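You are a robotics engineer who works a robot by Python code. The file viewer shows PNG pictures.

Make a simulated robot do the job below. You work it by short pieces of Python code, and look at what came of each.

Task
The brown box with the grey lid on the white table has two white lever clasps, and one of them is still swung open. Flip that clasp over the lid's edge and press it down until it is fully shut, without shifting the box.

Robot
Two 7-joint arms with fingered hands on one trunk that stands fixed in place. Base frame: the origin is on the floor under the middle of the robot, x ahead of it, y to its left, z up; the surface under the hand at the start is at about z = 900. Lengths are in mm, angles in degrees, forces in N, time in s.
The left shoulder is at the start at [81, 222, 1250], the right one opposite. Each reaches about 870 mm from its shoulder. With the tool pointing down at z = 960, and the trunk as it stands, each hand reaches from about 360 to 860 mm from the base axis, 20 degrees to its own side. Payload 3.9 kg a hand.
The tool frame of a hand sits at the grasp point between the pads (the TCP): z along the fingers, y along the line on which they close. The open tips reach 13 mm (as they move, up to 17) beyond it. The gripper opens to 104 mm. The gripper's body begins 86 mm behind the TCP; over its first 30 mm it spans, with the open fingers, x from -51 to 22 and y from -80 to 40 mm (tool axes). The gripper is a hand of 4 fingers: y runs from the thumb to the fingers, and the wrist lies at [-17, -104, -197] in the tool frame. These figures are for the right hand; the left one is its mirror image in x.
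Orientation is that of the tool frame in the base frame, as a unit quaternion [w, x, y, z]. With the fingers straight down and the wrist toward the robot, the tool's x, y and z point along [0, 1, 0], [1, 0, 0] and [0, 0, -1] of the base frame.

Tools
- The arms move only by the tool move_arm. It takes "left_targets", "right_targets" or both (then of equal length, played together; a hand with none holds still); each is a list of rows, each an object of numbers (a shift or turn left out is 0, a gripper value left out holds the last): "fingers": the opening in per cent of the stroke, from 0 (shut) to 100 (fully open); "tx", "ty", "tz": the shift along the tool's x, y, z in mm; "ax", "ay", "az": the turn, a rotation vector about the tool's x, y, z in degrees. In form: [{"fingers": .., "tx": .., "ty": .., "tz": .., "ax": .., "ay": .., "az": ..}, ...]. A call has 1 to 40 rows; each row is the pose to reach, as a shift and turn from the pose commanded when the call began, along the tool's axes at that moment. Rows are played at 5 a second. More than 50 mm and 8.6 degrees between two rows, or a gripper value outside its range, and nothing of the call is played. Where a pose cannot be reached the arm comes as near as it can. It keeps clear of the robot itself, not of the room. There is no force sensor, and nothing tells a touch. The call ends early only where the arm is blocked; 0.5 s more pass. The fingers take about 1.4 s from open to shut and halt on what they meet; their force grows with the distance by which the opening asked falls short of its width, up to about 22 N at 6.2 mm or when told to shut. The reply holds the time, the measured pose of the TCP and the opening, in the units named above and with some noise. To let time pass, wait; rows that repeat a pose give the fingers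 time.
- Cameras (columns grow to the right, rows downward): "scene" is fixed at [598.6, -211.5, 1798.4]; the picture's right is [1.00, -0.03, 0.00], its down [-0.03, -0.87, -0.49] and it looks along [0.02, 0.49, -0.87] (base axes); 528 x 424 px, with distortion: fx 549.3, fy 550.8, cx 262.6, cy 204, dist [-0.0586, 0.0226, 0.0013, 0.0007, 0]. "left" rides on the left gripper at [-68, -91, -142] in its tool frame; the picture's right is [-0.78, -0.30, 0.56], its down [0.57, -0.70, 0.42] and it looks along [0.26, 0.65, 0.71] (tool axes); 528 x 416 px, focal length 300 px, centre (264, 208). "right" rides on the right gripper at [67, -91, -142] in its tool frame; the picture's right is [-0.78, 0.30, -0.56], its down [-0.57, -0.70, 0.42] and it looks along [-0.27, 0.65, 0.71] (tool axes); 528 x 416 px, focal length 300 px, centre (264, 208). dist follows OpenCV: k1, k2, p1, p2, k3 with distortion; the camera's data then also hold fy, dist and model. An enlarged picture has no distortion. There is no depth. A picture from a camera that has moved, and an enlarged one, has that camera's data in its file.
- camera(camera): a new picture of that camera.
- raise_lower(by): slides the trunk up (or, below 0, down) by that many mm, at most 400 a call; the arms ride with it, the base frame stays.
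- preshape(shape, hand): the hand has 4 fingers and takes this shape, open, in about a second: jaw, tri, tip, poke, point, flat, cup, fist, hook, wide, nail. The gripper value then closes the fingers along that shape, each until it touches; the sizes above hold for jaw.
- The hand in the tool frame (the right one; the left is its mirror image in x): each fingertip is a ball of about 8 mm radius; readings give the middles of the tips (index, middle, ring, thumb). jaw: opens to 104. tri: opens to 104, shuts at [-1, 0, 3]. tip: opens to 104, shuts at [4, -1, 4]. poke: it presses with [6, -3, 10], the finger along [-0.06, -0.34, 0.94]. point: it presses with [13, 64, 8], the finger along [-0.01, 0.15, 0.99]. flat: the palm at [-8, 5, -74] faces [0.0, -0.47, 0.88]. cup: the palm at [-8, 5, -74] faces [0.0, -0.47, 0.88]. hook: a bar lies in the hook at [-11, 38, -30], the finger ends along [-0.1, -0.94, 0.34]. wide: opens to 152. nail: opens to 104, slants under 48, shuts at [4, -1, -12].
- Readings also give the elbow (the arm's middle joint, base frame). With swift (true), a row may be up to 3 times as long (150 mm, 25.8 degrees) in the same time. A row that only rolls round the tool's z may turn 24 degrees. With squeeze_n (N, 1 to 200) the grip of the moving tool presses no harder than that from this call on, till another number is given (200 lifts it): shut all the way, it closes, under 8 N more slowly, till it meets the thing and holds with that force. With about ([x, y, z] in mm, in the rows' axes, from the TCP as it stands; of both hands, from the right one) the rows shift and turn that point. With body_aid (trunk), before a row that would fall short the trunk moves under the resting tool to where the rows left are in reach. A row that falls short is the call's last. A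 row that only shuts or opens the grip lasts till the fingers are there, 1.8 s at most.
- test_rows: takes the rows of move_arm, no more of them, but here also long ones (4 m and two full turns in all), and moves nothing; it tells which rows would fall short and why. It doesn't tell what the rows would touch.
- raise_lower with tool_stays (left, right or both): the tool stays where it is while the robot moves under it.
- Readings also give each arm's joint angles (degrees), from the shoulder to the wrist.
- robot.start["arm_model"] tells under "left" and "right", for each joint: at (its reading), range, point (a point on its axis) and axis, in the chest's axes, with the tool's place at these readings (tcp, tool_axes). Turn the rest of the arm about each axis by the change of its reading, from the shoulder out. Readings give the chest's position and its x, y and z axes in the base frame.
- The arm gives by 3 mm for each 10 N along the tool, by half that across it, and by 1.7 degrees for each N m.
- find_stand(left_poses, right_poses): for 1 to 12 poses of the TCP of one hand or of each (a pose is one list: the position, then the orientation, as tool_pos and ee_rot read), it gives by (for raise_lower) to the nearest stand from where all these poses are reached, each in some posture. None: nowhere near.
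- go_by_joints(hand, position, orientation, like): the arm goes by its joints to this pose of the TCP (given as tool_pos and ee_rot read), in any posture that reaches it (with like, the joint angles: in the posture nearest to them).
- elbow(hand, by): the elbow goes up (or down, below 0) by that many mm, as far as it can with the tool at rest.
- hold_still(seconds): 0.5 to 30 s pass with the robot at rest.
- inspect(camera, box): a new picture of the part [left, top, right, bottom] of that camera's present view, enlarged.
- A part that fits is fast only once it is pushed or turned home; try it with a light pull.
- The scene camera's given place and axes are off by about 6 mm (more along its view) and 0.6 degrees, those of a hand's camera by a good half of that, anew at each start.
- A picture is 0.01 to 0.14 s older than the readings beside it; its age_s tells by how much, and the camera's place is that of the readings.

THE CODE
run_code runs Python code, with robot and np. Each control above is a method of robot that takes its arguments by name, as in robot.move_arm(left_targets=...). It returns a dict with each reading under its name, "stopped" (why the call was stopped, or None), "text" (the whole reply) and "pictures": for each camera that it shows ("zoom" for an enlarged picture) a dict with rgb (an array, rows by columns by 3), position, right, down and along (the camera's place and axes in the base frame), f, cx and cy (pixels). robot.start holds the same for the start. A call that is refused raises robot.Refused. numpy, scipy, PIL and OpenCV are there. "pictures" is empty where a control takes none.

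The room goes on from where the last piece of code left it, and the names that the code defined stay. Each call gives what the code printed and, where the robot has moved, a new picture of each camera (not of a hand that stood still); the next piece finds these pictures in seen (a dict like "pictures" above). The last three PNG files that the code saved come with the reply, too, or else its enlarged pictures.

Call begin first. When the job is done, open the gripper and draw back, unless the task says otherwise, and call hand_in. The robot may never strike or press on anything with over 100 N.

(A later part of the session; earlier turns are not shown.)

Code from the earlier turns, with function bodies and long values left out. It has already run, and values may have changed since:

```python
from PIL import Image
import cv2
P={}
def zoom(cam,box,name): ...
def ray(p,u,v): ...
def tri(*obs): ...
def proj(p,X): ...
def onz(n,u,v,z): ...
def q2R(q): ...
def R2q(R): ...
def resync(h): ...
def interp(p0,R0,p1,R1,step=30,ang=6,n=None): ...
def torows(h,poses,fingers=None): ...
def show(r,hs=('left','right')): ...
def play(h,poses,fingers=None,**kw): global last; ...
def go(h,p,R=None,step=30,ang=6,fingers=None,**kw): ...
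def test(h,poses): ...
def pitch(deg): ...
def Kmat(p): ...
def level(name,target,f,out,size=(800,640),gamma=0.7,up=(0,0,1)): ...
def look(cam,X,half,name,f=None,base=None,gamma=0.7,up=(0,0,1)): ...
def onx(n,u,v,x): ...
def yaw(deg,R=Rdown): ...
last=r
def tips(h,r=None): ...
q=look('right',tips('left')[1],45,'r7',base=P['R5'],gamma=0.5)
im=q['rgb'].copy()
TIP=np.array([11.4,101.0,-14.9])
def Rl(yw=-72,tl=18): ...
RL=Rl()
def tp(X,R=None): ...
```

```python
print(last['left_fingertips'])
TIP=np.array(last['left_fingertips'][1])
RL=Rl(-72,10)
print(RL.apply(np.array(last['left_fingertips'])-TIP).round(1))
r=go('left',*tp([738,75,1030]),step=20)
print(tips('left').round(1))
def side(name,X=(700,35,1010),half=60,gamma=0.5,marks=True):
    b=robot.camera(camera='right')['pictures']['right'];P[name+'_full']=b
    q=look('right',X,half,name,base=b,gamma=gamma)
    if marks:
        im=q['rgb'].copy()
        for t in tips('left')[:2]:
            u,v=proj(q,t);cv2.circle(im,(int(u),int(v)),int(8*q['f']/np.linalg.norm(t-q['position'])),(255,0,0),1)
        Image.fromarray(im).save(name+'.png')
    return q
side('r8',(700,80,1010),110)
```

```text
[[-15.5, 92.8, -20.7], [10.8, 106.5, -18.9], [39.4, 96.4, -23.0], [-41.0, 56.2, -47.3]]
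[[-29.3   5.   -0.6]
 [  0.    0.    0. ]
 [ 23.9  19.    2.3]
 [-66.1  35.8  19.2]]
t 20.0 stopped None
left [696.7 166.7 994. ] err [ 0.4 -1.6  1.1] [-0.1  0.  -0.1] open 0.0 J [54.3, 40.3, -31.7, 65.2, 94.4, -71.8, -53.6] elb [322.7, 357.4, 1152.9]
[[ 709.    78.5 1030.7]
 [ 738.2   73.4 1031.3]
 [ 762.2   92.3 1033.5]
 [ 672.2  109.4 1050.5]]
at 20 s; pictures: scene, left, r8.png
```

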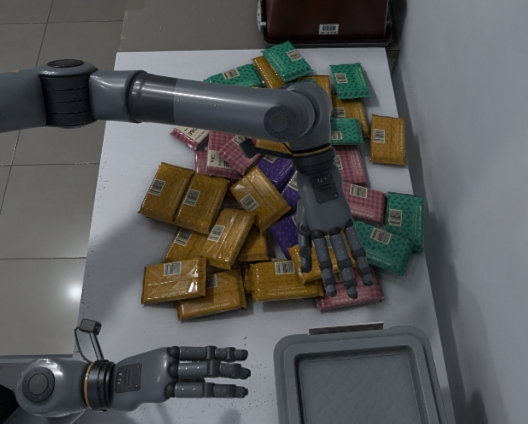

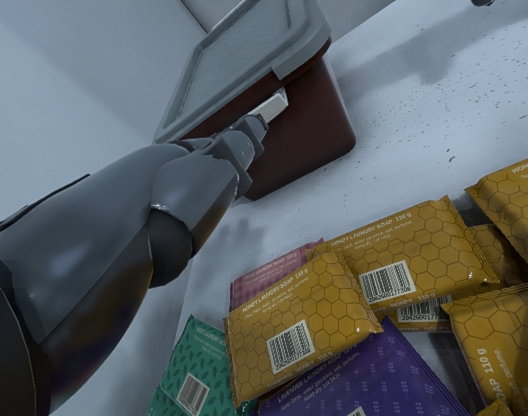

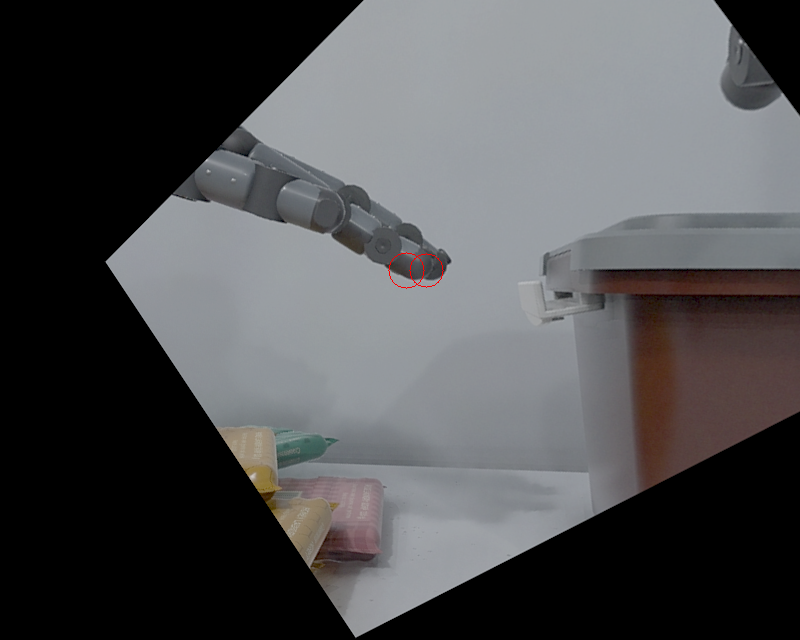

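```python
r=go('left',*tp([738,72,982]),step=15)
r=go('left',*tp([738,48,982]),step=8)
print(tips('left').round(1))
side('r9',(715,30,1005),45)
```

```text
t 21.3 stopped None
left [696.6 162.5 945.8] err [ 0.3 -2.8  0.9] [-0.1  0.  -0.1] open 0.0 J [52.1, 37.1, -32.4, 61.3, 93.2, -69.0, -58.0] elb [318.6, 342.9, 1136.0]
t 22.4 stopped None
left [696.9 141.  945.1] err [ 0.6 -0.3  0.2] [-0.1 -0.1 -0.1] open 0.0 J [52.3, 35.4, -33.4, 62.5, 91.5, -67.4, -55.6] elb [323.4, 335.9, 1134.9]
[[ 709.1   52.8  981.8]
 [ 738.4   47.7  982.4]
 [ 762.3   66.6  984.7]
 [ 672.3   83.6 1001.5]]
at 22 s; pictures: scene, left, r9.png
```

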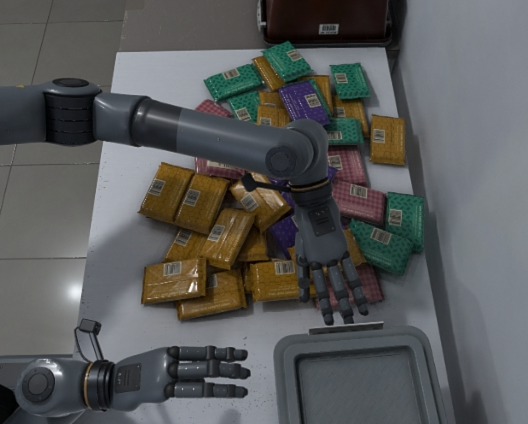

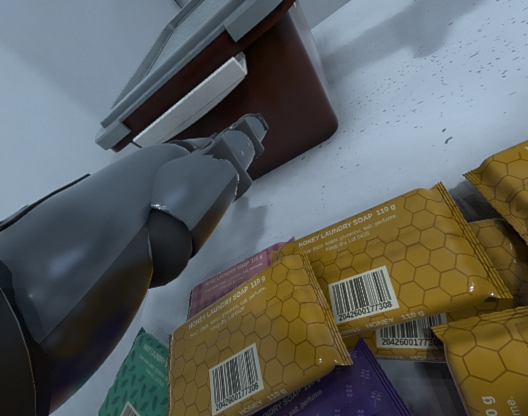

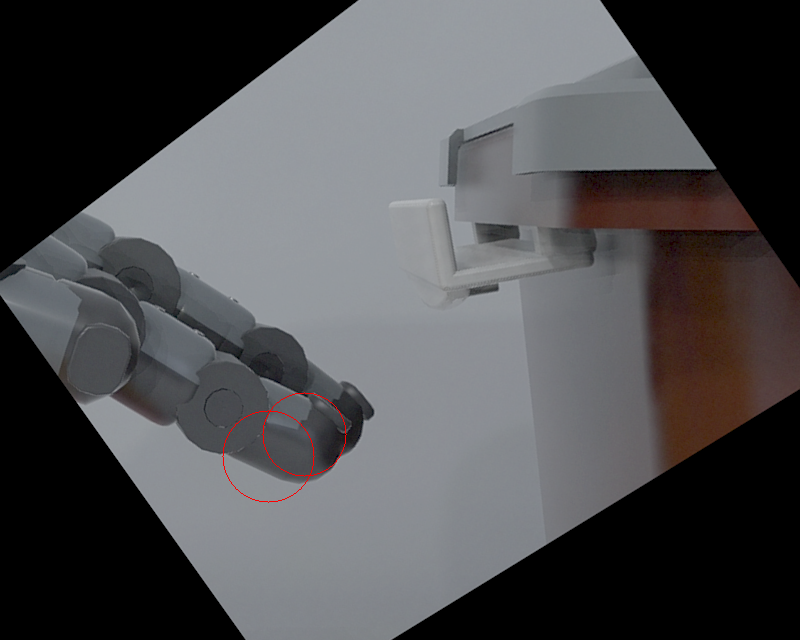

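```python
P['ref_scene']=robot.inspect(camera='scene',box=[260,290,470,424])['pictures']['zoom']
H=np.array([10,1020.])
def arc(a,rad=28,x=738): return [x,H[0]+rad*np.cos(np.radians(a)),H[1]+rad*np.sin(np.radians(a))]
path=[[738,41,982],[738,34,983],[738,29,985],[738,28,989],[738,28,993],arc(-50),arc(-43),arc(-36),arc(-29),arc(-29)]
r=play('left',[tp(p) for p in path])
print(tips('left').round(1),last['left_fingertips'])
side('r10',(715,25,1015),40)
```

```text
t 24.5 stopped None
left [698.7 126.4 970.1] err [ 2.4 -1.4  0.8] [-0.1 -0.1 -0.1] open 0.0 J [54.2, 36.4, -34.6, 65.0, 92.0, -67.5, -51.9] elb [328.4, 338.4, 1145.1]
[[ 710.9   38.2 1006.8]
 [ 740.6   33.  1009.7]
 [ 764.1   52.  1009.7]
 [ 674.1   69.  1026.5]] [[-15.5, 92.8, -20.7], [11.2, 107.1, -21.1], [39.4, 96.4, -23.0], [-41.0, 56.2, -47.3]]
at 25 s; pictures: scene, left, r10.png
```

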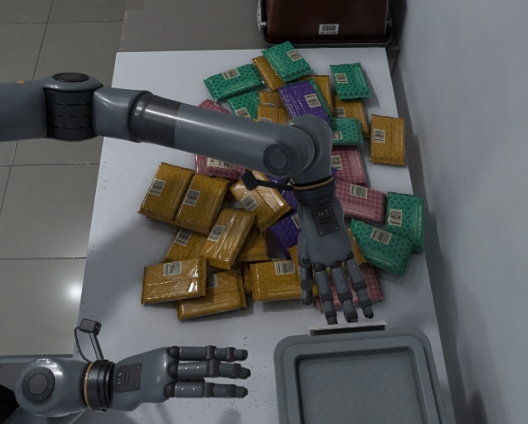

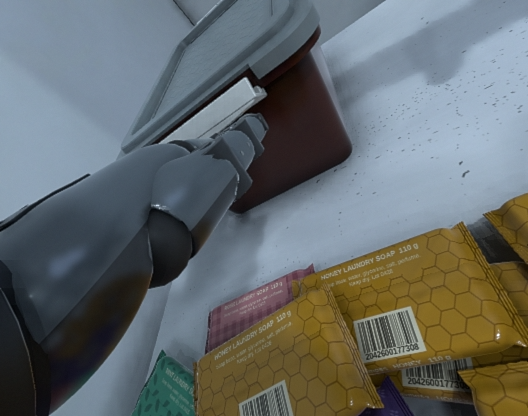

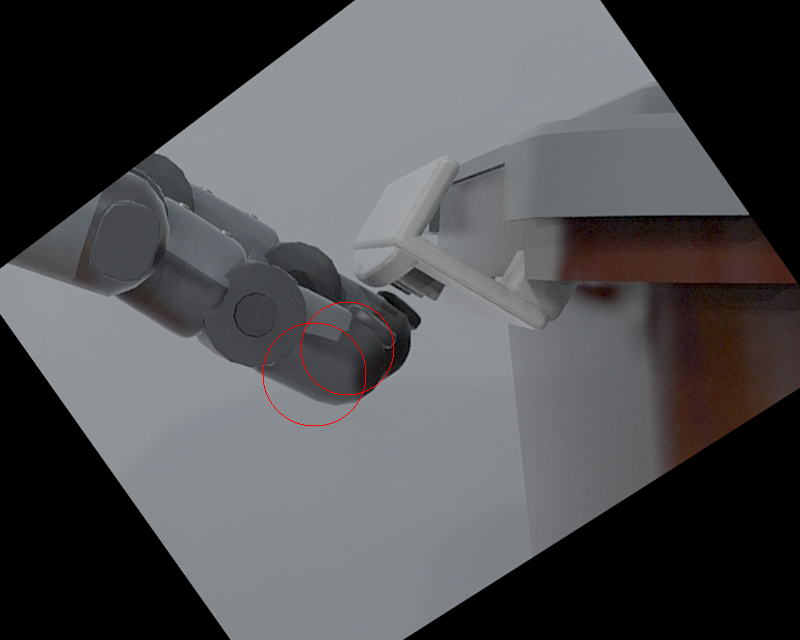

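```python
print('skirt',onx('r6',421,196,674),onx('r9',514,172,674),onx('r10',505,219,674))
for nm,uv in dict(tip=(450,158),corner=(396,242),plate_end=(541,330)).items(): print(nm,onx('r10',*uv,674))
path=[arc(-22,29),arc(-15,30),arc(-8,31),arc(-2,31),arc(-2,31)]
r=play('left',[tp(p) for p in path])
print(tips('left').round(1),last['left_fingertips'])
side('r11',(715,25,1020),40)
```

```text
skirt [ 674.    13.5 1030.2] [ 674.    13.  1029.8] [ 674.    11.7 1029.7]
tip [ 674.    19.2 1038. ]
corner [ 674.    26.6 1026.6]
plate_end [ 674.     6.8 1014.6]
t 26.0 stopped None
left [697.2 132.6 982.9] err [ 0.9 -1.7  1.1] [-0.1 -0.1 -0.1] open 0.0 J [54.5, 37.7, -33.8, 66.2, 92.4, -68.8, -51.1] elb [324.8, 344.7, 1145.2]
[[ 709.4   44.4 1019.6]
 [ 738.1   41.8 1016.8]
 [ 762.6   58.2 1022.5]
 [ 672.6   75.2 1039.3]] [[-15.5, 92.8, -20.7], [11.0, 103.4, -16.0], [39.4, 96.4, -23.0], [-41.0, 56.2, -47.3]]
at 26 s; pictures: scene, left, r11.png
```

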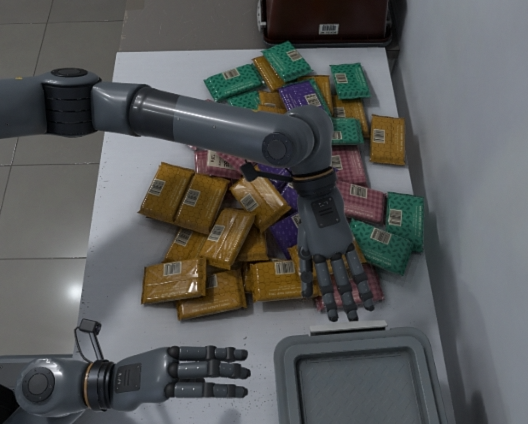

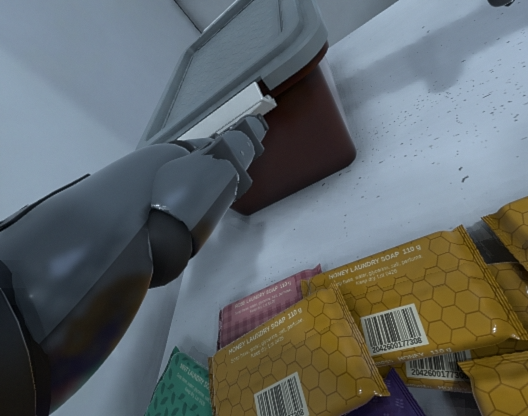

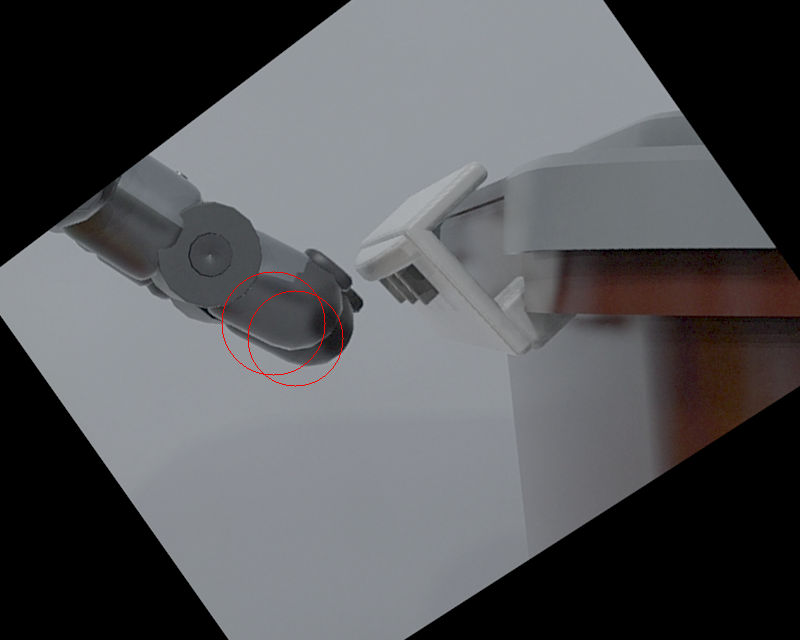

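```python
def boxshift():
    z=robot.inspect(camera='scene',box=[260,290,470,424])['pictures']['zoom']
    a=cv2.cvtColor(P['ref_scene']['rgb'],cv2.COLOR_RGB2GRAY).astype(np.float32);b=cv2.cvtColor(z['rgb'],cv2.COLOR_RGB2GRAY).astype(np.float32)
    a=cv2.GaussianBlur(a,(0,0),1.2);b=cv2.GaussianBlur(b,(0,0),1.2)
    mm=775/z['f']
    for nm,(x0,y0,x1,y1) in dict(near=(20,185,115,290),far=(335,160,440,270),packet=(0,40,110,135)).items():
        x0=max(x0,16)
        T=a[y0:y1,x0:x1];S=b[y0-15:y1+15,x0-15:x1+15]
        res=cv2.matchTemplate(S,T,cv2.TM_CCOEFF_NORMED);_,mx,_,loc=cv2.minMaxLoc(res)
        print(nm,'dx,dy mm',round((loc[0]-15)*mm,1),round(-(loc[1]-15)*mm,1),round(mx,2))
    return z
z=boxshift()
for nm,uv in dict(tip=(479,163),corner=(406,232),plate_end=(521,355),skirt=(505,253)).items(): print(nm,onx('r11',*uv,674))
for nm,uv in dict(a=(105,240),b=(365,222),c=(100,420),d=(415,420)).items(): print(nm,onz('ref_scene',*uv,1040))
```

```text
near dx,dy mm 0.6 -1.1 1.0
far dx,dy mm 1.1 -1.7 0.9
packet dx,dy mm 0.0 0.0 0.94
tip [ 674.    15.3 1041.7]
corner [ 674.    25.2 1032.3]
plate_end [ 674.     9.5 1015.6]
skirt [ 674.    11.7 1029.5]
a [ 659.   -24.6 1040. ]
b [ 804.4  -19.2 1040. ]
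c [ 650.2 -117.3 1040. ]
d [ 813.8 -122.4 1040. ]
at 26 s; pictures: 064_zoom.png
```

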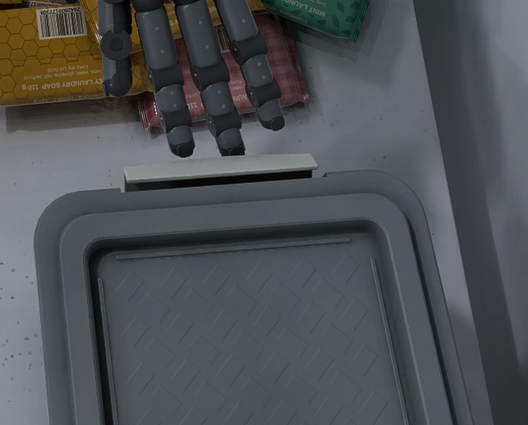

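```python
r=play('left',[tp([738,45,1017]),tp([738,52,1016]),tp([738,52,1016])])
print(tips('left').round(1),last['left_fingertips'])
side('r12',(715,25,1020),40)
print('floor ridge end',tri(('r3',97,231),('r2',81,362)), 'other', tri(('r3',247,28),('r5',232,152)))
print('rim top', tri(('r5',274,107),('r3',283,0)))
```

```text
t 26.9 stopped None
left [697.7 144.6 980. ] err [ 1.4 -0.7  1.1] [-0.1  0.  -0.1] open 0.0 J [54.2, 38.0, -33.3, 65.0, 93.0, -69.4, -52.7] elb [325.0, 345.0, 1145.9]
[[ 710.    56.4 1016.7]
 [ 738.4   54.8 1013.2]
 [ 763.2   70.2 1019.5]
 [ 673.2   87.3 1036.5]] [[-15.5, 92.8, -20.7], [11.1, 102.3, -15.5], [39.4, 96.4, -23.0], [-41.0, 56.2, -47.3]]
floor ridge end (array([ 677.4, -244. , 1038. ]), [0.2, 0.2]) other (array([ 808. , -237.9, 1036.9]), [0.2, 0.2])
rim top (array([ 827.5, -243.1, 1044. ]), [1.4, 1.4])
at 27 s; pictures: scene, left, r12.png
```

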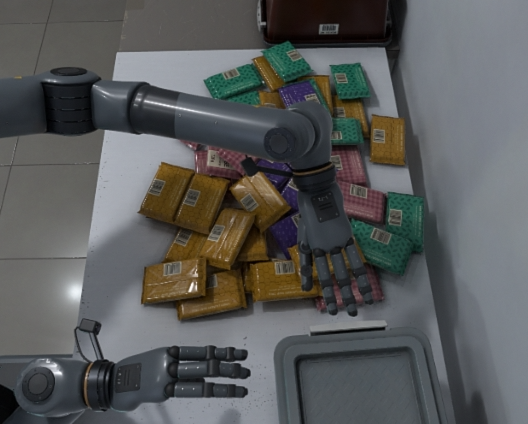

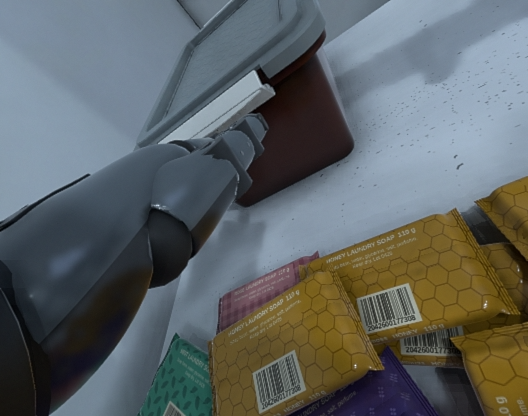

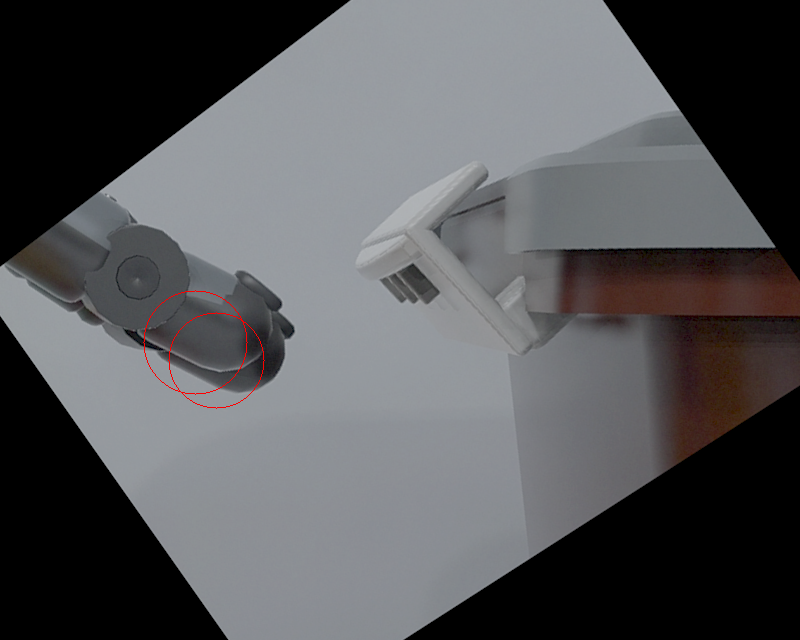

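```python
RR=yaw(62,pitch(5))
test('right',[(np.array([540,-60,1140.]),pitch(45)),(np.array([620,-90,1140.]),yaw(20,pitch(20))),(np.array([718,-50,1100.]),RR),(np.array([718,-35,1035.]),RR)])
RL2=Rl(-76,22)
test('left',[tp([733,60,1020],RL2),tp([733,40,1025],RL2),tp([733,22,1037],RL2)])
r=go('right',[540,-60,1130],pitch(45),fingers=0)
r=go('right',[620,-90,1140],yaw(20,pitch(20)),fingers=0)
print(last['right_fingertips'])
```

```text
every row is in reach
right fingertips at the last pose, as now bent (base frame): [[735.0, 23.0, 1037.0], [756.0, 13.0, 1036.0], [777.0, 1.0, 1040.0], [690.0, -88.0, 1028.0]]
every row is in reach
left fingertips at the last pose, as now bent (base frame): [[704.0, 27.0, 1034.0], [733.0, 24.0, 1032.0], [758.0, 38.0, 1038.0], [669.0, 64.0, 1044.0]]
t 28.2 stopped None
right [ 540.8  -58.  1130.5] err [0.8 2.  0.5] [ 0.2 -0.2  0.1] open 69.5 J [11.1, 13.3, -40.9, 129.2, -40.4, -68.8, 46.0] elb [152.2, -266.9, 971.0]
t 30.1 stopped None
right [ 620.2  -90.6 1138.1] err [ 0.2 -0.6 -1.9] [-0.   0.2  0.1] open 10.2 J [33.4, 17.0, -16.5, 118.3, 17.5, -85.4, 18.1] elb [262.2, -278.5, 1031.5]
[[8.1, 9.6, 3.7], [-10.7, 11.2, 4.2], [-29.6, 10.7, -0.4], [-0.3, -17.7, 2.9]]
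at 30 s; pictures: scene, right
```

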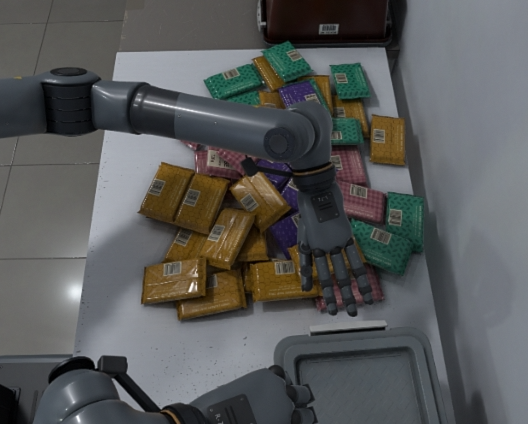

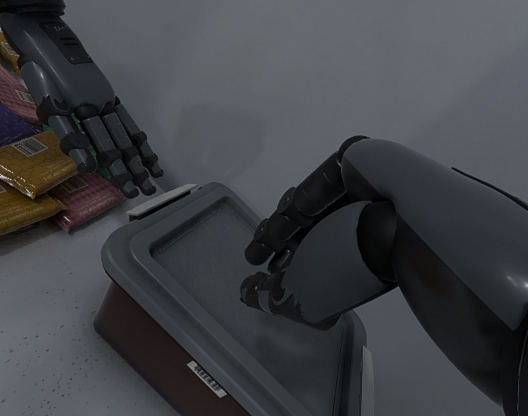

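```python
P['R6']=seen['right']
r=go('right',[718,-55,1105],RR,fingers=0)
r=go('right',[718,-45,1075],RR,step=12,fingers=0)
print(last['right_fingertips']);print(tips('right').round(1))
```

```text
t 32.5 stopped None
right [ 718.2  -54.1 1102.4] err [ 0.2  0.9 -2.6] [0.2 0.  0.1] open 0.0 J [63.2, 18.4, -15.1, 65.9, 59.3, -84.2, -29.5] elb [358.6, -246.3, 1159.1]
t 33.6 stopped None
right [ 718.1  -44.5 1074.4] err [ 0.1  0.5 -0.6] [ 0.1 -0.1 -0.2] open 0.0 J [60.9, 17.1, -16.2, 66.1, 58.1, -81.7, -29.9] elb [354.8, -246.5, 1145.4]
[[7.1, 4.1, 4.0], [-11.4, 2.3, 3.1], [-29.7, 4.6, 0.1], [-0.9, -3.7, 2.5]]
[[ 713.9  -37.2 1070.8]
 [ 729.4  -47.6 1071.5]
 [ 746.5  -54.5 1074.7]
 [ 717.3  -48.  1071.6]]
at 34 s; pictures: scene, right
```

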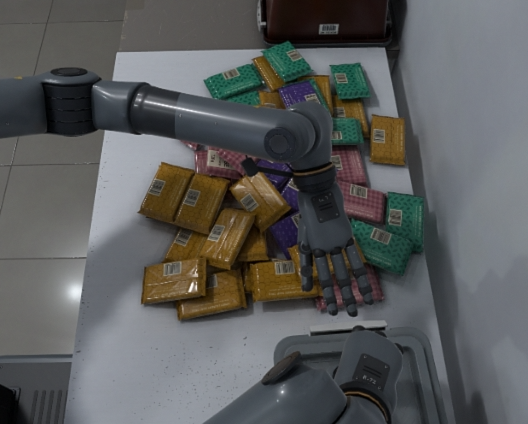

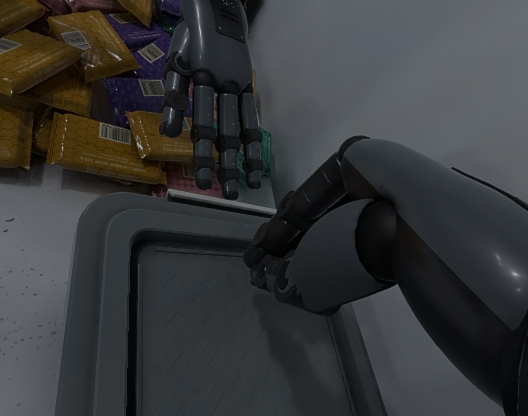

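```python
P['R7']=seen['right']
zoom('right',[110,160,310,318],'r13')
q=P['r13'];im=(255*(q['rgb']/255.)**0.55).astype(np.uint8).copy()
for t in tips('right'):
    u,v=proj(q,t);cv2.circle(im,(int(u),int(v)),3,(255,0,0),1)
for y in(-10,-20,-30):
    a=proj(q,[660,y-3.5,1033]);b=proj(q,[790,y+3,1033]);cv2.line(im,tuple(int(i) for i in a),tuple(int(i) for i in b),(0,255,0),1)
Image.fromarray(im).resize((1056,832)).save('r13.png')
for t in tips('left')[:3]: print(proj(P['R7'],t))
```

```text
r13 {'position': array([ 609.6, -104.9, 1210.1]), 'right': array([ 0.7994, -0.1516,  0.5814]), 'down': array([ 0.1925, -0.8521, -0.4868]), 'along': array([ 0.5691,  0.501 , -0.652 ]), 'f': 789.7, 'cx': 406.2, 'cy': 126.4, 'age_s': 0.049} (416, 528, 3)
[199.74443668 181.30855054]
[226.1132985  192.08007983]
[249.51244475 181.5013855 ]
at 34 s; pictures: r13.png
```

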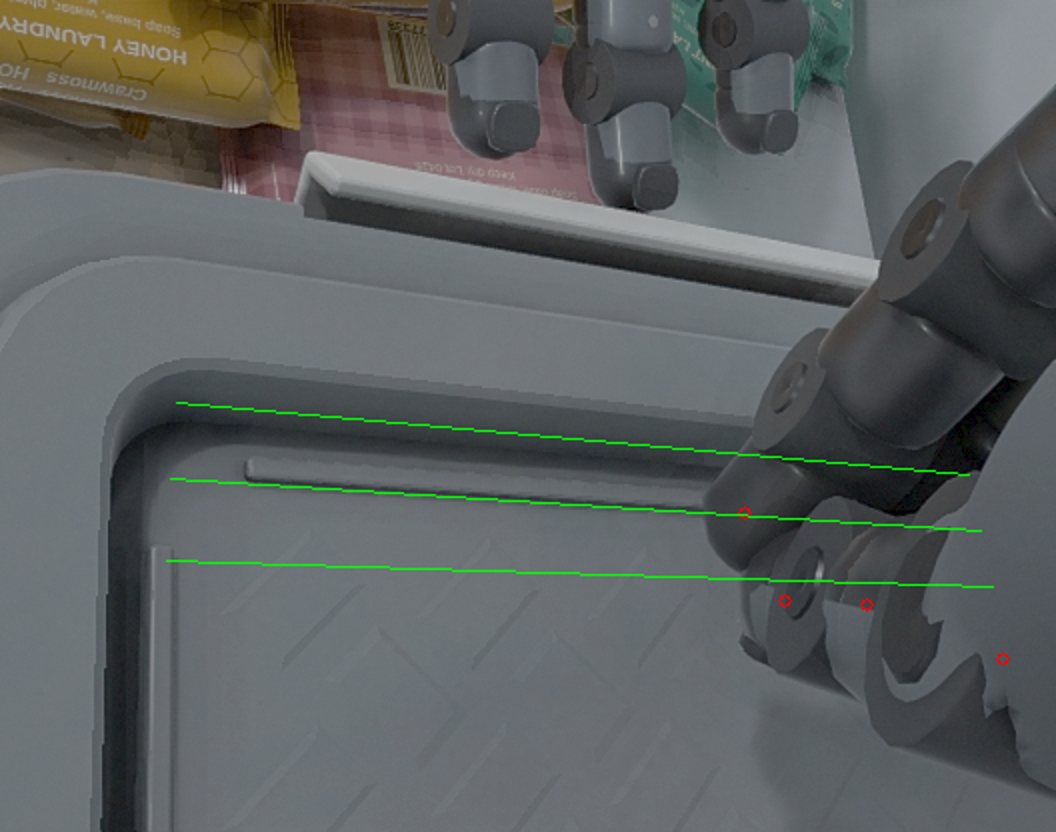

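```python
r=go('right',[720,-32,1056],RR,step=7)
print(last['right_fingertips'])
for z in(1051,1048,1045,1042):
    r=play('right',[(np.array([720,-32,z]),RR)]*2)
    print(z,last['right_fingertips'],tips('right')[0].round(1))
```

```text
t 34.9 stopped None
right [ 719.8  -30.9 1055.8] err [-0.2  1.1 -0.2] [ 0.1 -0.1 -0.2] open 0.0 J [60.6, 15.4, -17.5, 63.9, 57.2, -79.1, -30.5] elb [354.9, -237.7, 1143.4]
[[7.1, 4.1, 4.0], [-11.4, 2.3, 3.1], [-29.7, 4.6, 0.1], [-0.9, -3.7, 2.5]]
t 35.4 stopped None
right [ 720.8  -31.6 1053. ] err [0.8 0.4 2. ] [ 0.1 -0.1 -0.2] open 0.0 J [60.1, 15.3, -17.6, 64.0, 57.1, -78.7, -30.7] elb [351.3, -237.4, 1138.8]
1051 [[7.1, 4.1, 4.0], [-11.4, 2.3, 3.1], [-29.7, 4.6, 0.1], [-0.9, -3.7, 2.5]] [ 716.6  -24.3 1049.4]
t 35.9 stopped None
right [ 718.3  -32.  1048.1] err [-1.7  0.   0.1] [ 0.2 -0.1 -0.3] open 0.0 J [59.7, 15.4, -17.7, 64.3, 57.0, -78.6, -30.8] elb [354.4, -238.9, 1134.1]
1048 [[7.1, 4.1, 4.0], [-11.4, 2.3, 3.1], [-29.7, 4.6, 0.1], [-0.9, -3.7, 2.5]] [ 714.2  -24.7 1044.5]
t 36.4 stopped None
right [ 719.5  -31.4 1046.3] err [-0.5  0.6  1.3] [ 0.2 -0.1 -0.3] open 0.0 J [59.6, 15.3, -17.7, 64.1, 56.9, -78.3, -31.0] elb [353.4, -239.5, 1133.1]
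1045 [[7.1, 4.1, 4.0], [-11.4, 2.3, 3.1], [-29.7, 4.6, 0.1], [-0.9, -3.7, 2.5]] [ 715.4  -24.1 1042.7]
t 36.9 stopped None
right [ 719.2  -31.5 1046.1] err [-0.8  0.5  4.1] [ 0.2 -0.3 -0.3] open 0.0 J [59.5, 15.3, -17.7, 64.0, 56.9, -78.1, -31.2] elb [353.4, -239.5, 1133.1]
1042 [[7.1, 4.1, 4.0], [-11.1, 3.6, 4.0], [-29.7, 4.6, 0.1], [-0.5, -3.1, 2.0]] [ 715.1  -24.2 1042.5]
at 37 s; pictures: scene, right
```

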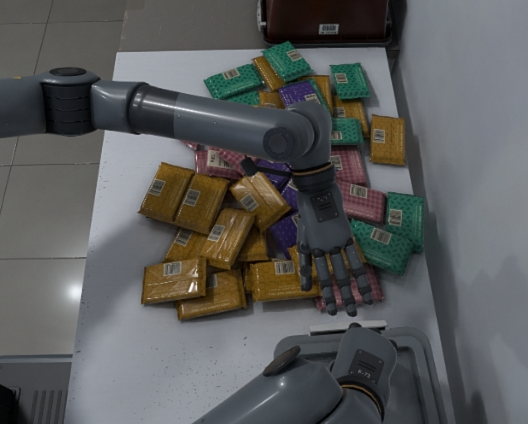

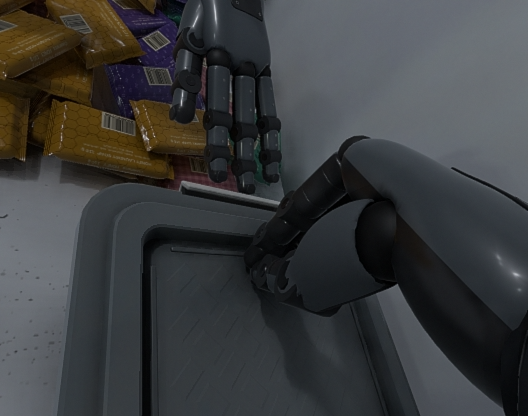

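```python
r=play('right',[(np.array([720,-30.5,1040.5]),RR),(np.array([720,-30,1039]),RR),(np.array([720,-30,1039]),RR)])
print(last['right_fingertips'],tips('right')[0].round(1))
TIP=np.array([11,104,-17.])
RL=RL2
r=go('left',*tp([733,52,1021]),ang=4)
print(tips('left').round(1),last['left_fingertips'])
def top(name,box=[130,130,310,272],gamma=0.55):
    q=robot.inspect(camera='right',box=box)['pictures']['zoom'];P[name]=q
    im=(255*(q['rgb']/255.)**gamma).astype(np.uint8)
    Image.fromarray(im).save(name+'.png');return q
top('r14')
def lview(name,box=[170,40,350,182]):
    q=robot.inspect(camera='left',box=box)['pictures']['zoom'];P[name]=q
    Image.fromarray(q['rgb']).save(name+'.png');return q
lview('l5')
z=boxshift();Image.fromarray(z['rgb']).save('s5.png')
```

```text
t 37.8 stopped None
right [ 720.   -32.2 1046.8] err [ 0.  -2.2  7.8] [ 0.2 -0.3 -0.3] open 0.0 J [59.8, 15.1, -17.9, 63.5, 56.9, -77.9, -31.3] elb [349.5, -238.7, 1140.3]
[[7.1, 4.1, 4.0], [-11.1, 3.6, 4.0], [-29.7, 4.6, 0.1], [-0.5, -3.1, 2.0]] [ 715.9  -24.9 1043.2]
t 39.9 stopped None
left [702.4 134.6 967.9] err [ 1.9 -2.1  1.6] [ 0.1 -0.3  0.1] open 0.0 J [52.8, 33.5, -26.2, 55.1, 101.5, -70.6, -68.5] elb [327.3, 331.8, 1132.4]
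[[ 706.2   54.8 1021.8]
 [ 734.6   50.9 1020.7]
 [ 760.    65.8 1025.5]
 [ 670.7   91.2 1032.6]] [[-15.5, 92.8, -20.7], [11.1, 102.3, -15.5], [39.4, 96.4, -23.0], [-41.0, 56.2, -47.3]]
near dx,dy mm -8.5 6.8 0.67
far dx,dy mm 0.6 -0.6 0.94
packet dx,dy mm 0.6 0.0 0.94
at 40 s; pictures: scene, left, r14.png, l5.png, s5.png
```

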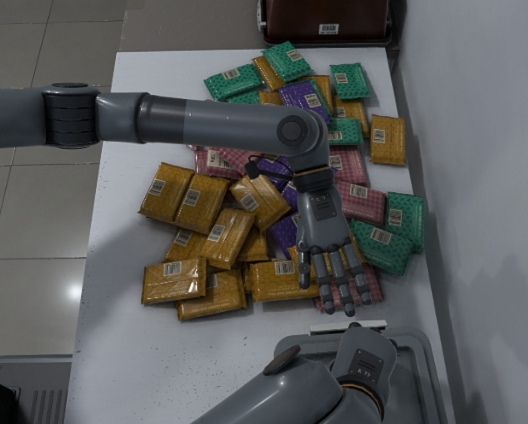

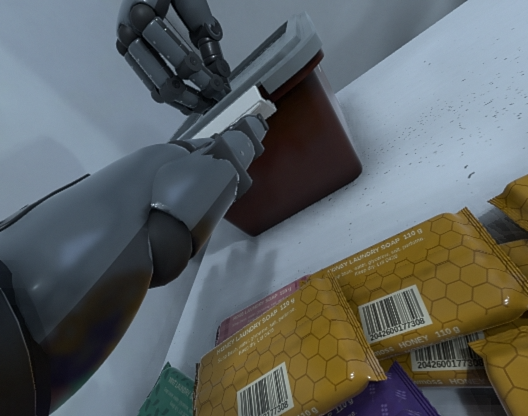

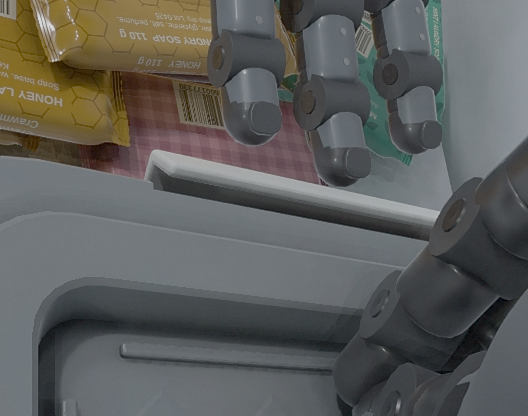

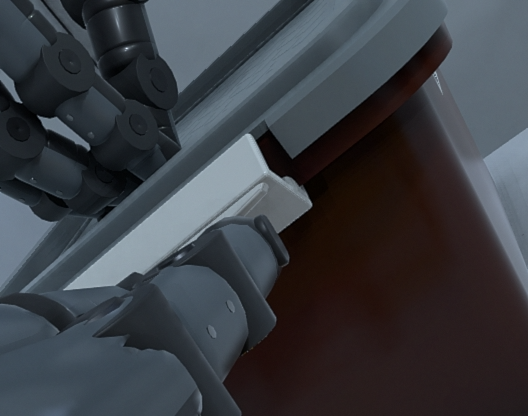

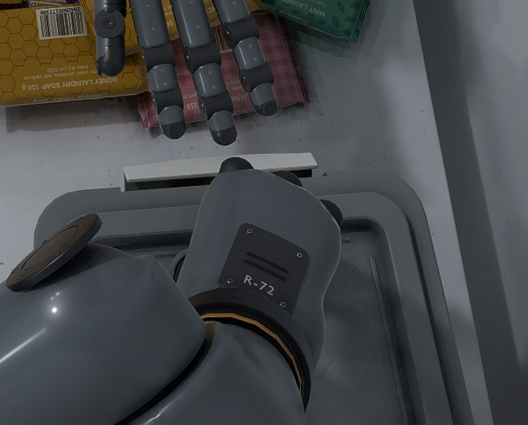

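```python
H=np.array([9,1021.])
path=[[733,46,1020],[733,41,1020],arc(3,29.5,733),arc(9,28.5,733),arc(15,28,733),arc(15,28,733)]
r=play('left',[tp(p) for p in path])
print(tips('left').round(1),last['left_fingertips']);show(last,('right',))
top('r15');lview('l6')
z=boxshift();Image.fromarray(z['rgb']).save('s6.png')
```

```text
t 41.6 stopped None
left [700.8 120.2 974. ] err [ 0.3 -0.6  0.5] [ 0.1 -0.3  0.2] open 0.0 J [52.7, 33.1, -26.7, 57.5, 100.5, -69.5, -65.9] elb [325.7, 328.5, 1133.0]
[[ 704.7   40.4 1027.9]
 [ 733.9   35.5 1029.6]
 [ 758.6   51.5 1031.6]
 [ 669.2   76.7 1038.7]] [[-15.5, 92.8, -20.7], [11.5, 104.5, -17.7], [39.4, 96.4, -23.0], [-41.0, 56.2, -47.3]]
t 41.6 stopped None
right [ 720.1  -32.1 1046.8] err [ 0.1 -2.1  7.8] [ 0.2 -0.3 -0.3] open 0.0 J [59.7, 15.1, -17.8, 63.6, 56.9, -78.0, -31.3] elb [349.5, -238.7, 1140.3]
near dx,dy mm -8.5 6.8 0.67
far dx,dy mm 1.1 -0.6 0.94
packet dx,dy mm -4.6 -0.6 0.91
at 42 s; pictures: scene, left, r15.png, l6.png, s6.png
```

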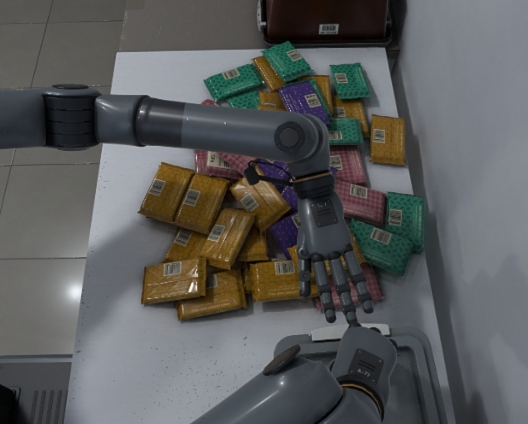

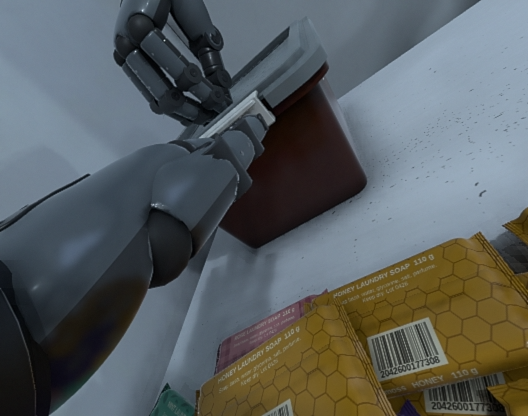

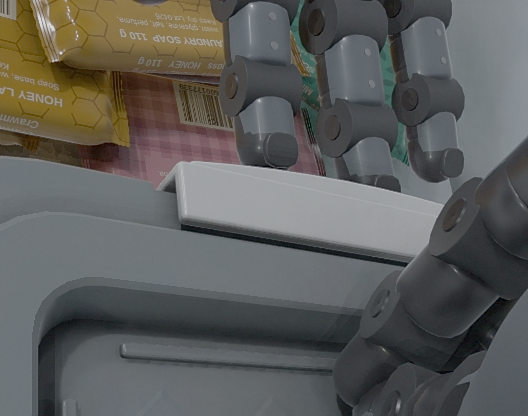

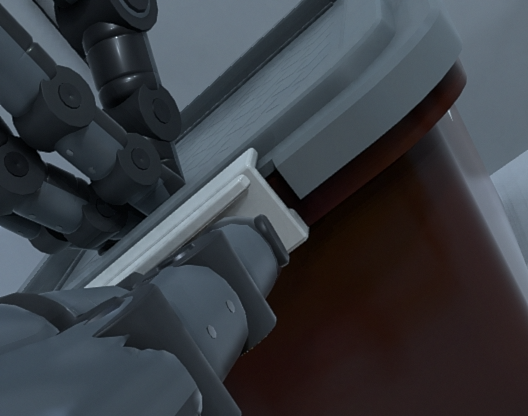

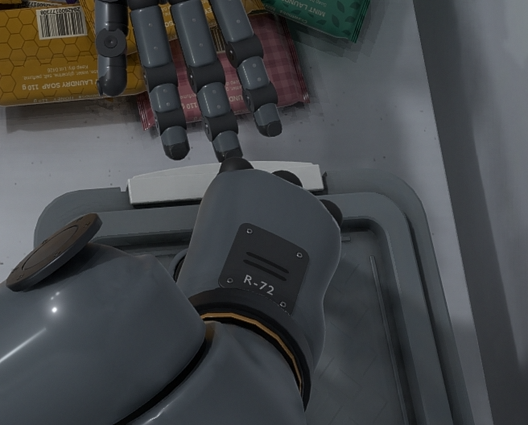

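```python
for p in ([733,33.5,1031],[733,31,1033],[733,28.5,1034.5]):
    r=play('left',[tp(p)]*2)
    print(p,tips('left')[:2].round(1),last['left_fingertips'][:2]);show(last,('right',))
    top('r16_%d'%int(p[1]))
```

```text
t 42.3 stopped None
left [702.5 118.  976.6] err [ 2.  -0.2  0.3] [ 0.1 -0.3  0.2] open 0.0 J [52.9, 33.1, -26.7, 57.7, 100.4, -69.4, -65.5] elb [326.8, 327.8, 1132.8]
[733, 33.5, 1031] [[ 706.4   38.2 1030.5]
 [ 734.4   35.6 1026.8]] [[-15.5, 92.8, -20.7], [10.9, 100.1, -13.6]]
t 42.3 stopped None
right [ 720.1  -32.1 1046.8] err [ 0.1 -2.1  7.8] [ 0.2 -0.3 -0.3] open 0.0 J [59.7, 15.1, -17.8, 63.6, 56.9, -77.9, -31.3] elb [349.5, -238.7, 1140.3]
t 43.1 stopped None
left [701.8 116.5 977.9] err [ 1.3  0.8 -0.4] [ 0.1 -0.3  0.2] open 0.0 J [53.0, 33.0, -26.8, 58.2, 100.2, -69.3, -64.9] elb [326.8, 327.8, 1132.8]
[733, 31, 1033] [[ 705.7   36.7 1031.8]
 [ 734.1   32.2 1030.7]] [[-15.5, 92.8, -20.7], [10.9, 102.9, -15.3]]
t 43.1 stopped None
right [ 720.1  -32.1 1046.8] err [ 0.1 -2.1  7.8] [ 0.2 -0.3 -0.3] open 0.0 J [59.7, 15.1, -17.8, 63.6, 56.9, -78.0, -31.3] elb [349.5, -238.7, 1140.3]
t 43.9 stopped None
left [703.4 113.9 979.3] err [ 2.9  0.7 -0.5] [ 0.1 -0.2  0.2] open 0.0 J [53.1, 32.9, -26.9, 58.2, 100.1, -69.2, -64.7] elb [329.4, 326.6, 1133.2]
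[733, 28.5, 1034.5] [[ 707.4   34.1 1033.2]
 [ 735.9   29.9 1030.9]] [[-15.5, 92.8, -20.7], [11.1, 102.2, -14.4]]
t 43.9 stopped None
right [ 720.1  -32.  1046.8] err [ 0.1 -2.   7.8] [ 0.2 -0.3 -0.3] open 0.0 J [59.7, 15.2, -17.8, 63.6, 56.9, -78.0, -31.3] elb [349.5, -238.7, 1140.3]
at 44 s; pictures: scene, left, r16_33.png, r16_31.png, r16_28.png
```

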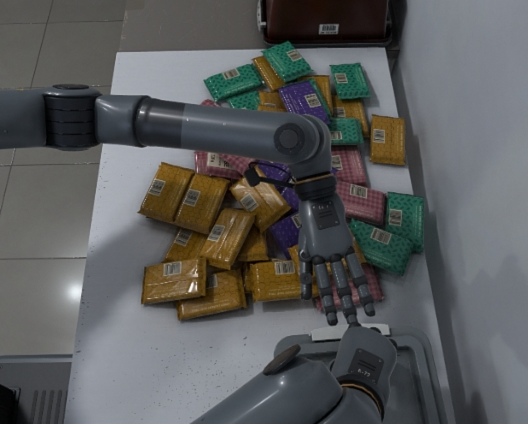

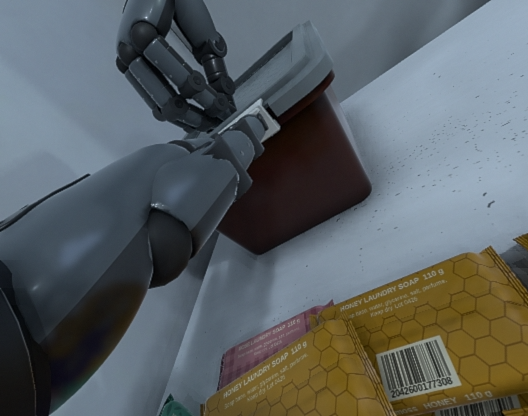

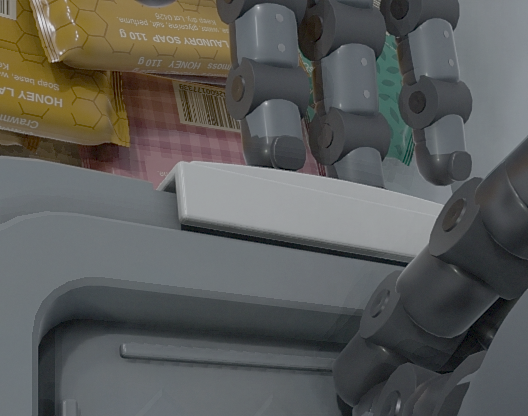

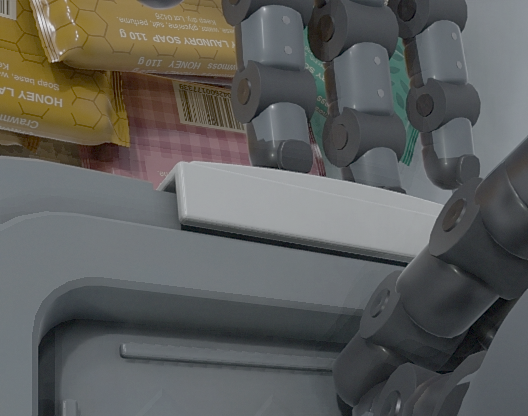

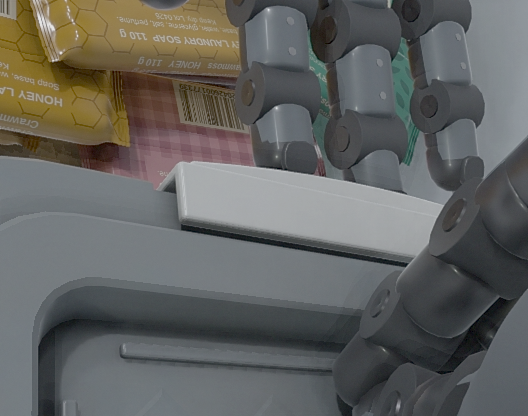

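```python
q=top('r17',[170,168,240,223])
Image.fromarray((255*(q['rgb']/255.)**0.55).astype(np.uint8)).resize((1056,832),Image.BICUBIC).save('r17.png')
for nm,uv in dict(tip=(181,216),corner=(178,163)).items(): print(nm,onx('r15',*uv,676))
for nm,uv in dict(tip=(163,163),corner=(153,151)).items(): print('42deg',nm,onx('r14',*uv,676))
print('rim edge',onz('r15',181,229,1043))
lview('l7',[225,80,305,143])
```

```text
tip [ 676.     3.7 1042.3]
corner [ 676.    17.  1041.8]
42deg tip [ 676.    21.8 1034.5]
42deg corner [ 676.    28.4 1029.5]
rim edge [6.756e+02 2.000e-01 1.043e+03]
at 44 s; pictures: r17.png, l7.png
```

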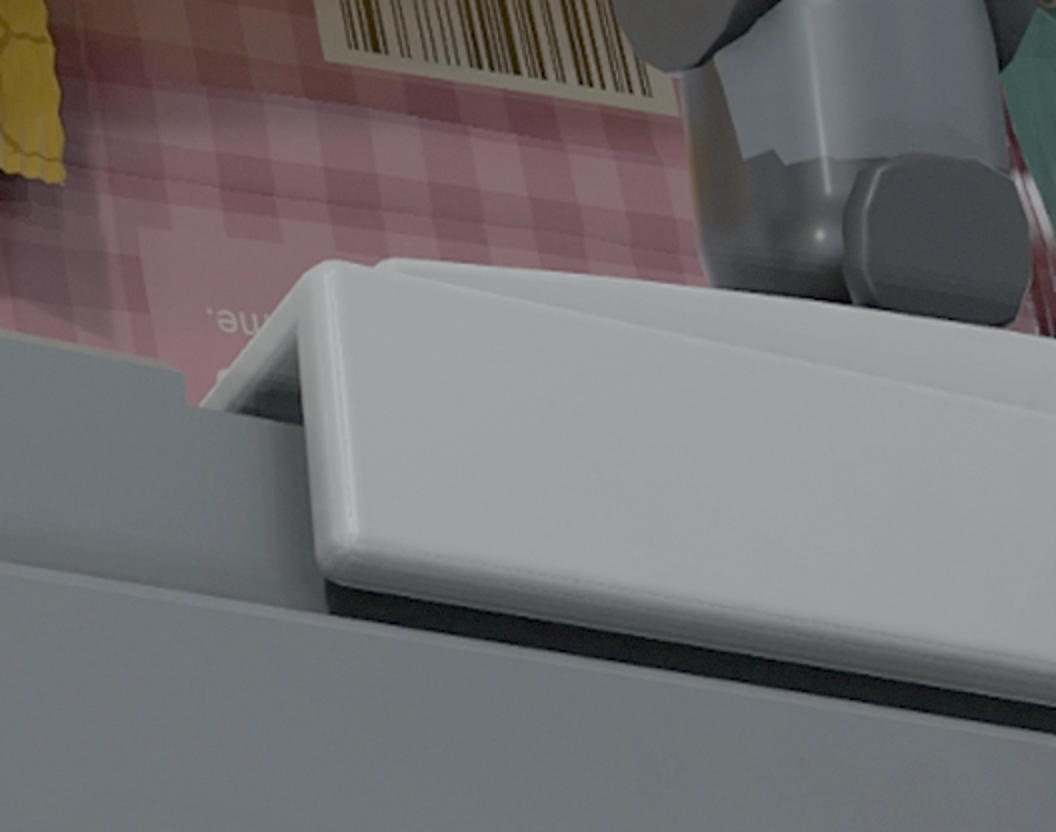

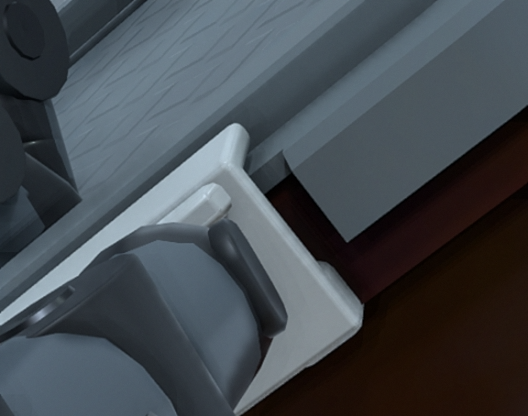

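```python
for p in ([732,26,1035.5],[732,23.5,1036]):
    r=play('left',[tp(p)]*2)
    print(p,tips('left')[:2].round(1),last['left_fingertips'][:2]);show(last,('right',))
q=top('r18',[170,168,240,223])
lview('l8',[225,80,305,143])
r=play('left',[tp([732,30,1035]),tp([732,40,1035]),tp([732,55,1038]),tp([732,70,1045])])
q=top('r19',[170,168,240,223])
```

```text
t 44.8 stopped None
left [702.  114.7 977.4] err [ 2.5  4.  -3.4] [0.4 0.2 0.6] open 0.0 J [52.8, 33.1, -27.2, 59.1, 99.6, -68.9, -63.7] elb [327.0, 327.7, 1132.8]
[732, 26, 1035.5] [[ 706.4   34.5 1032.1]
 [ 735.6   32.8 1032.4]] [[-16.1, 93.3, -21.9], [11.8, 101.8, -18.8]]
t 44.8 stopped None
right [ 719.1  -30.3 1047.5] err [-0.9 -0.3  8.5] [ 0.2 -0.3 -0.3] open 0.0 J [59.7, 15.2, -17.8, 63.8, 56.8, -78.0, -31.1] elb [352.5, -237.2, 1134.5]
t 45.6 stopped None
left [701.7 111.2 979. ] err [ 2.2  3.  -2.3] [0.4 0.2 0.6] open 0.0 J [52.8, 33.0, -27.3, 59.3, 99.3, -68.7, -63.2] elb [326.5, 326.0, 1133.2]
[732, 23.5, 1036] [[ 706.1   31.  1033.7]
 [ 735.7   27.1 1032. ]] [[-16.1, 93.3, -21.9], [11.6, 103.2, -16.2]]
t 45.6 stopped None
right [ 719.4  -30.6 1047.4] err [-0.6 -0.6  8.4] [ 0.1 -0.4 -0.3] open 0.0 J [59.7, 15.2, -17.8, 63.8, 56.8, -77.9, -31.2] elb [353.0, -238.4, 1135.1]
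t 47.2 stopped None
left [701.5 155.  990.5] err [2.  0.3 0.2] [-0.  -0.3  0.3] open 0.0 J [53.5, 36.5, -25.9, 56.3, 103.3, -72.4, -67.4] elb [324.9, 344.0, 1146.7]
at 47 s; pictures: scene, left, r18.png, l8.png, r19.png
```

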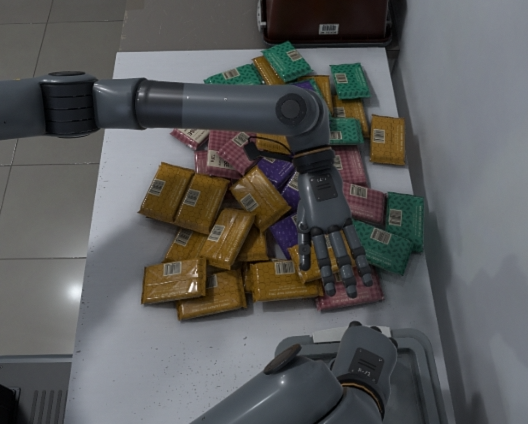

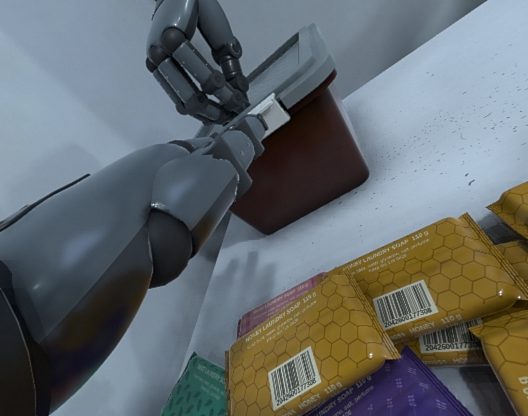

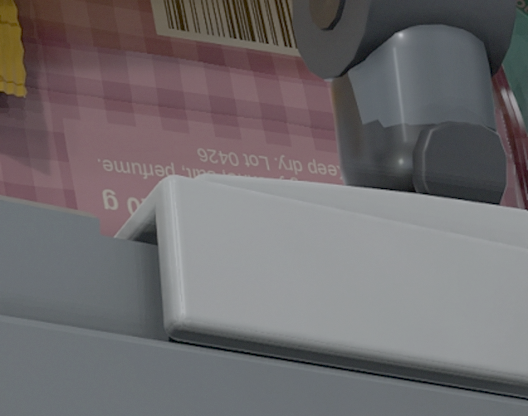

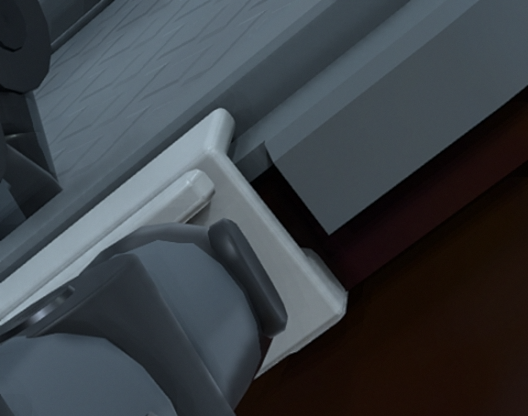

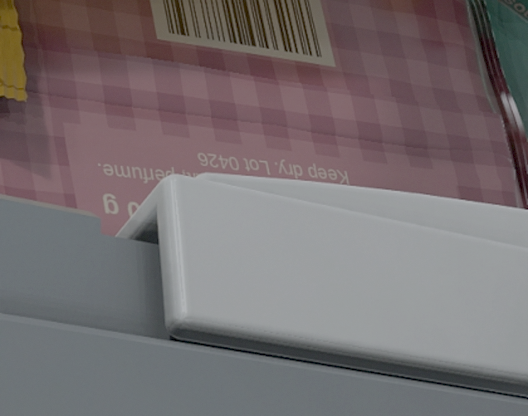

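```python
z=boxshift();Image.fromarray(z['rgb']).save('s7.png')
Image.fromarray(P['ref_scene']['rgb']).save('s8.png')
show(last)
top('r20')
```

```text
near dx,dy mm -8.5 -2.8 0.65
far dx,dy mm 2.3 -3.4 0.85
packet dx,dy mm -0.6 0.0 0.93
t 47.2 stopped None
left [701.5 155.  990.5] err [2.  0.3 0.2] [-0.  -0.3  0.3] open 0.0 J [53.5, 36.5, -25.9, 56.3, 103.3, -72.4, -67.4] elb [324.9, 344.0, 1146.7]
right [ 719.2  -30.6 1047.3] err [-0.8 -0.6  8.3] [ 0.3 -0.4 -0.1] open 0.0 J [59.6, 15.0, -17.9, 63.4, 56.9, -77.6, -31.4] elb [352.6, -237.4, 1137.5]
at 47 s; pictures: s7.png, s8.png, r20.png
```

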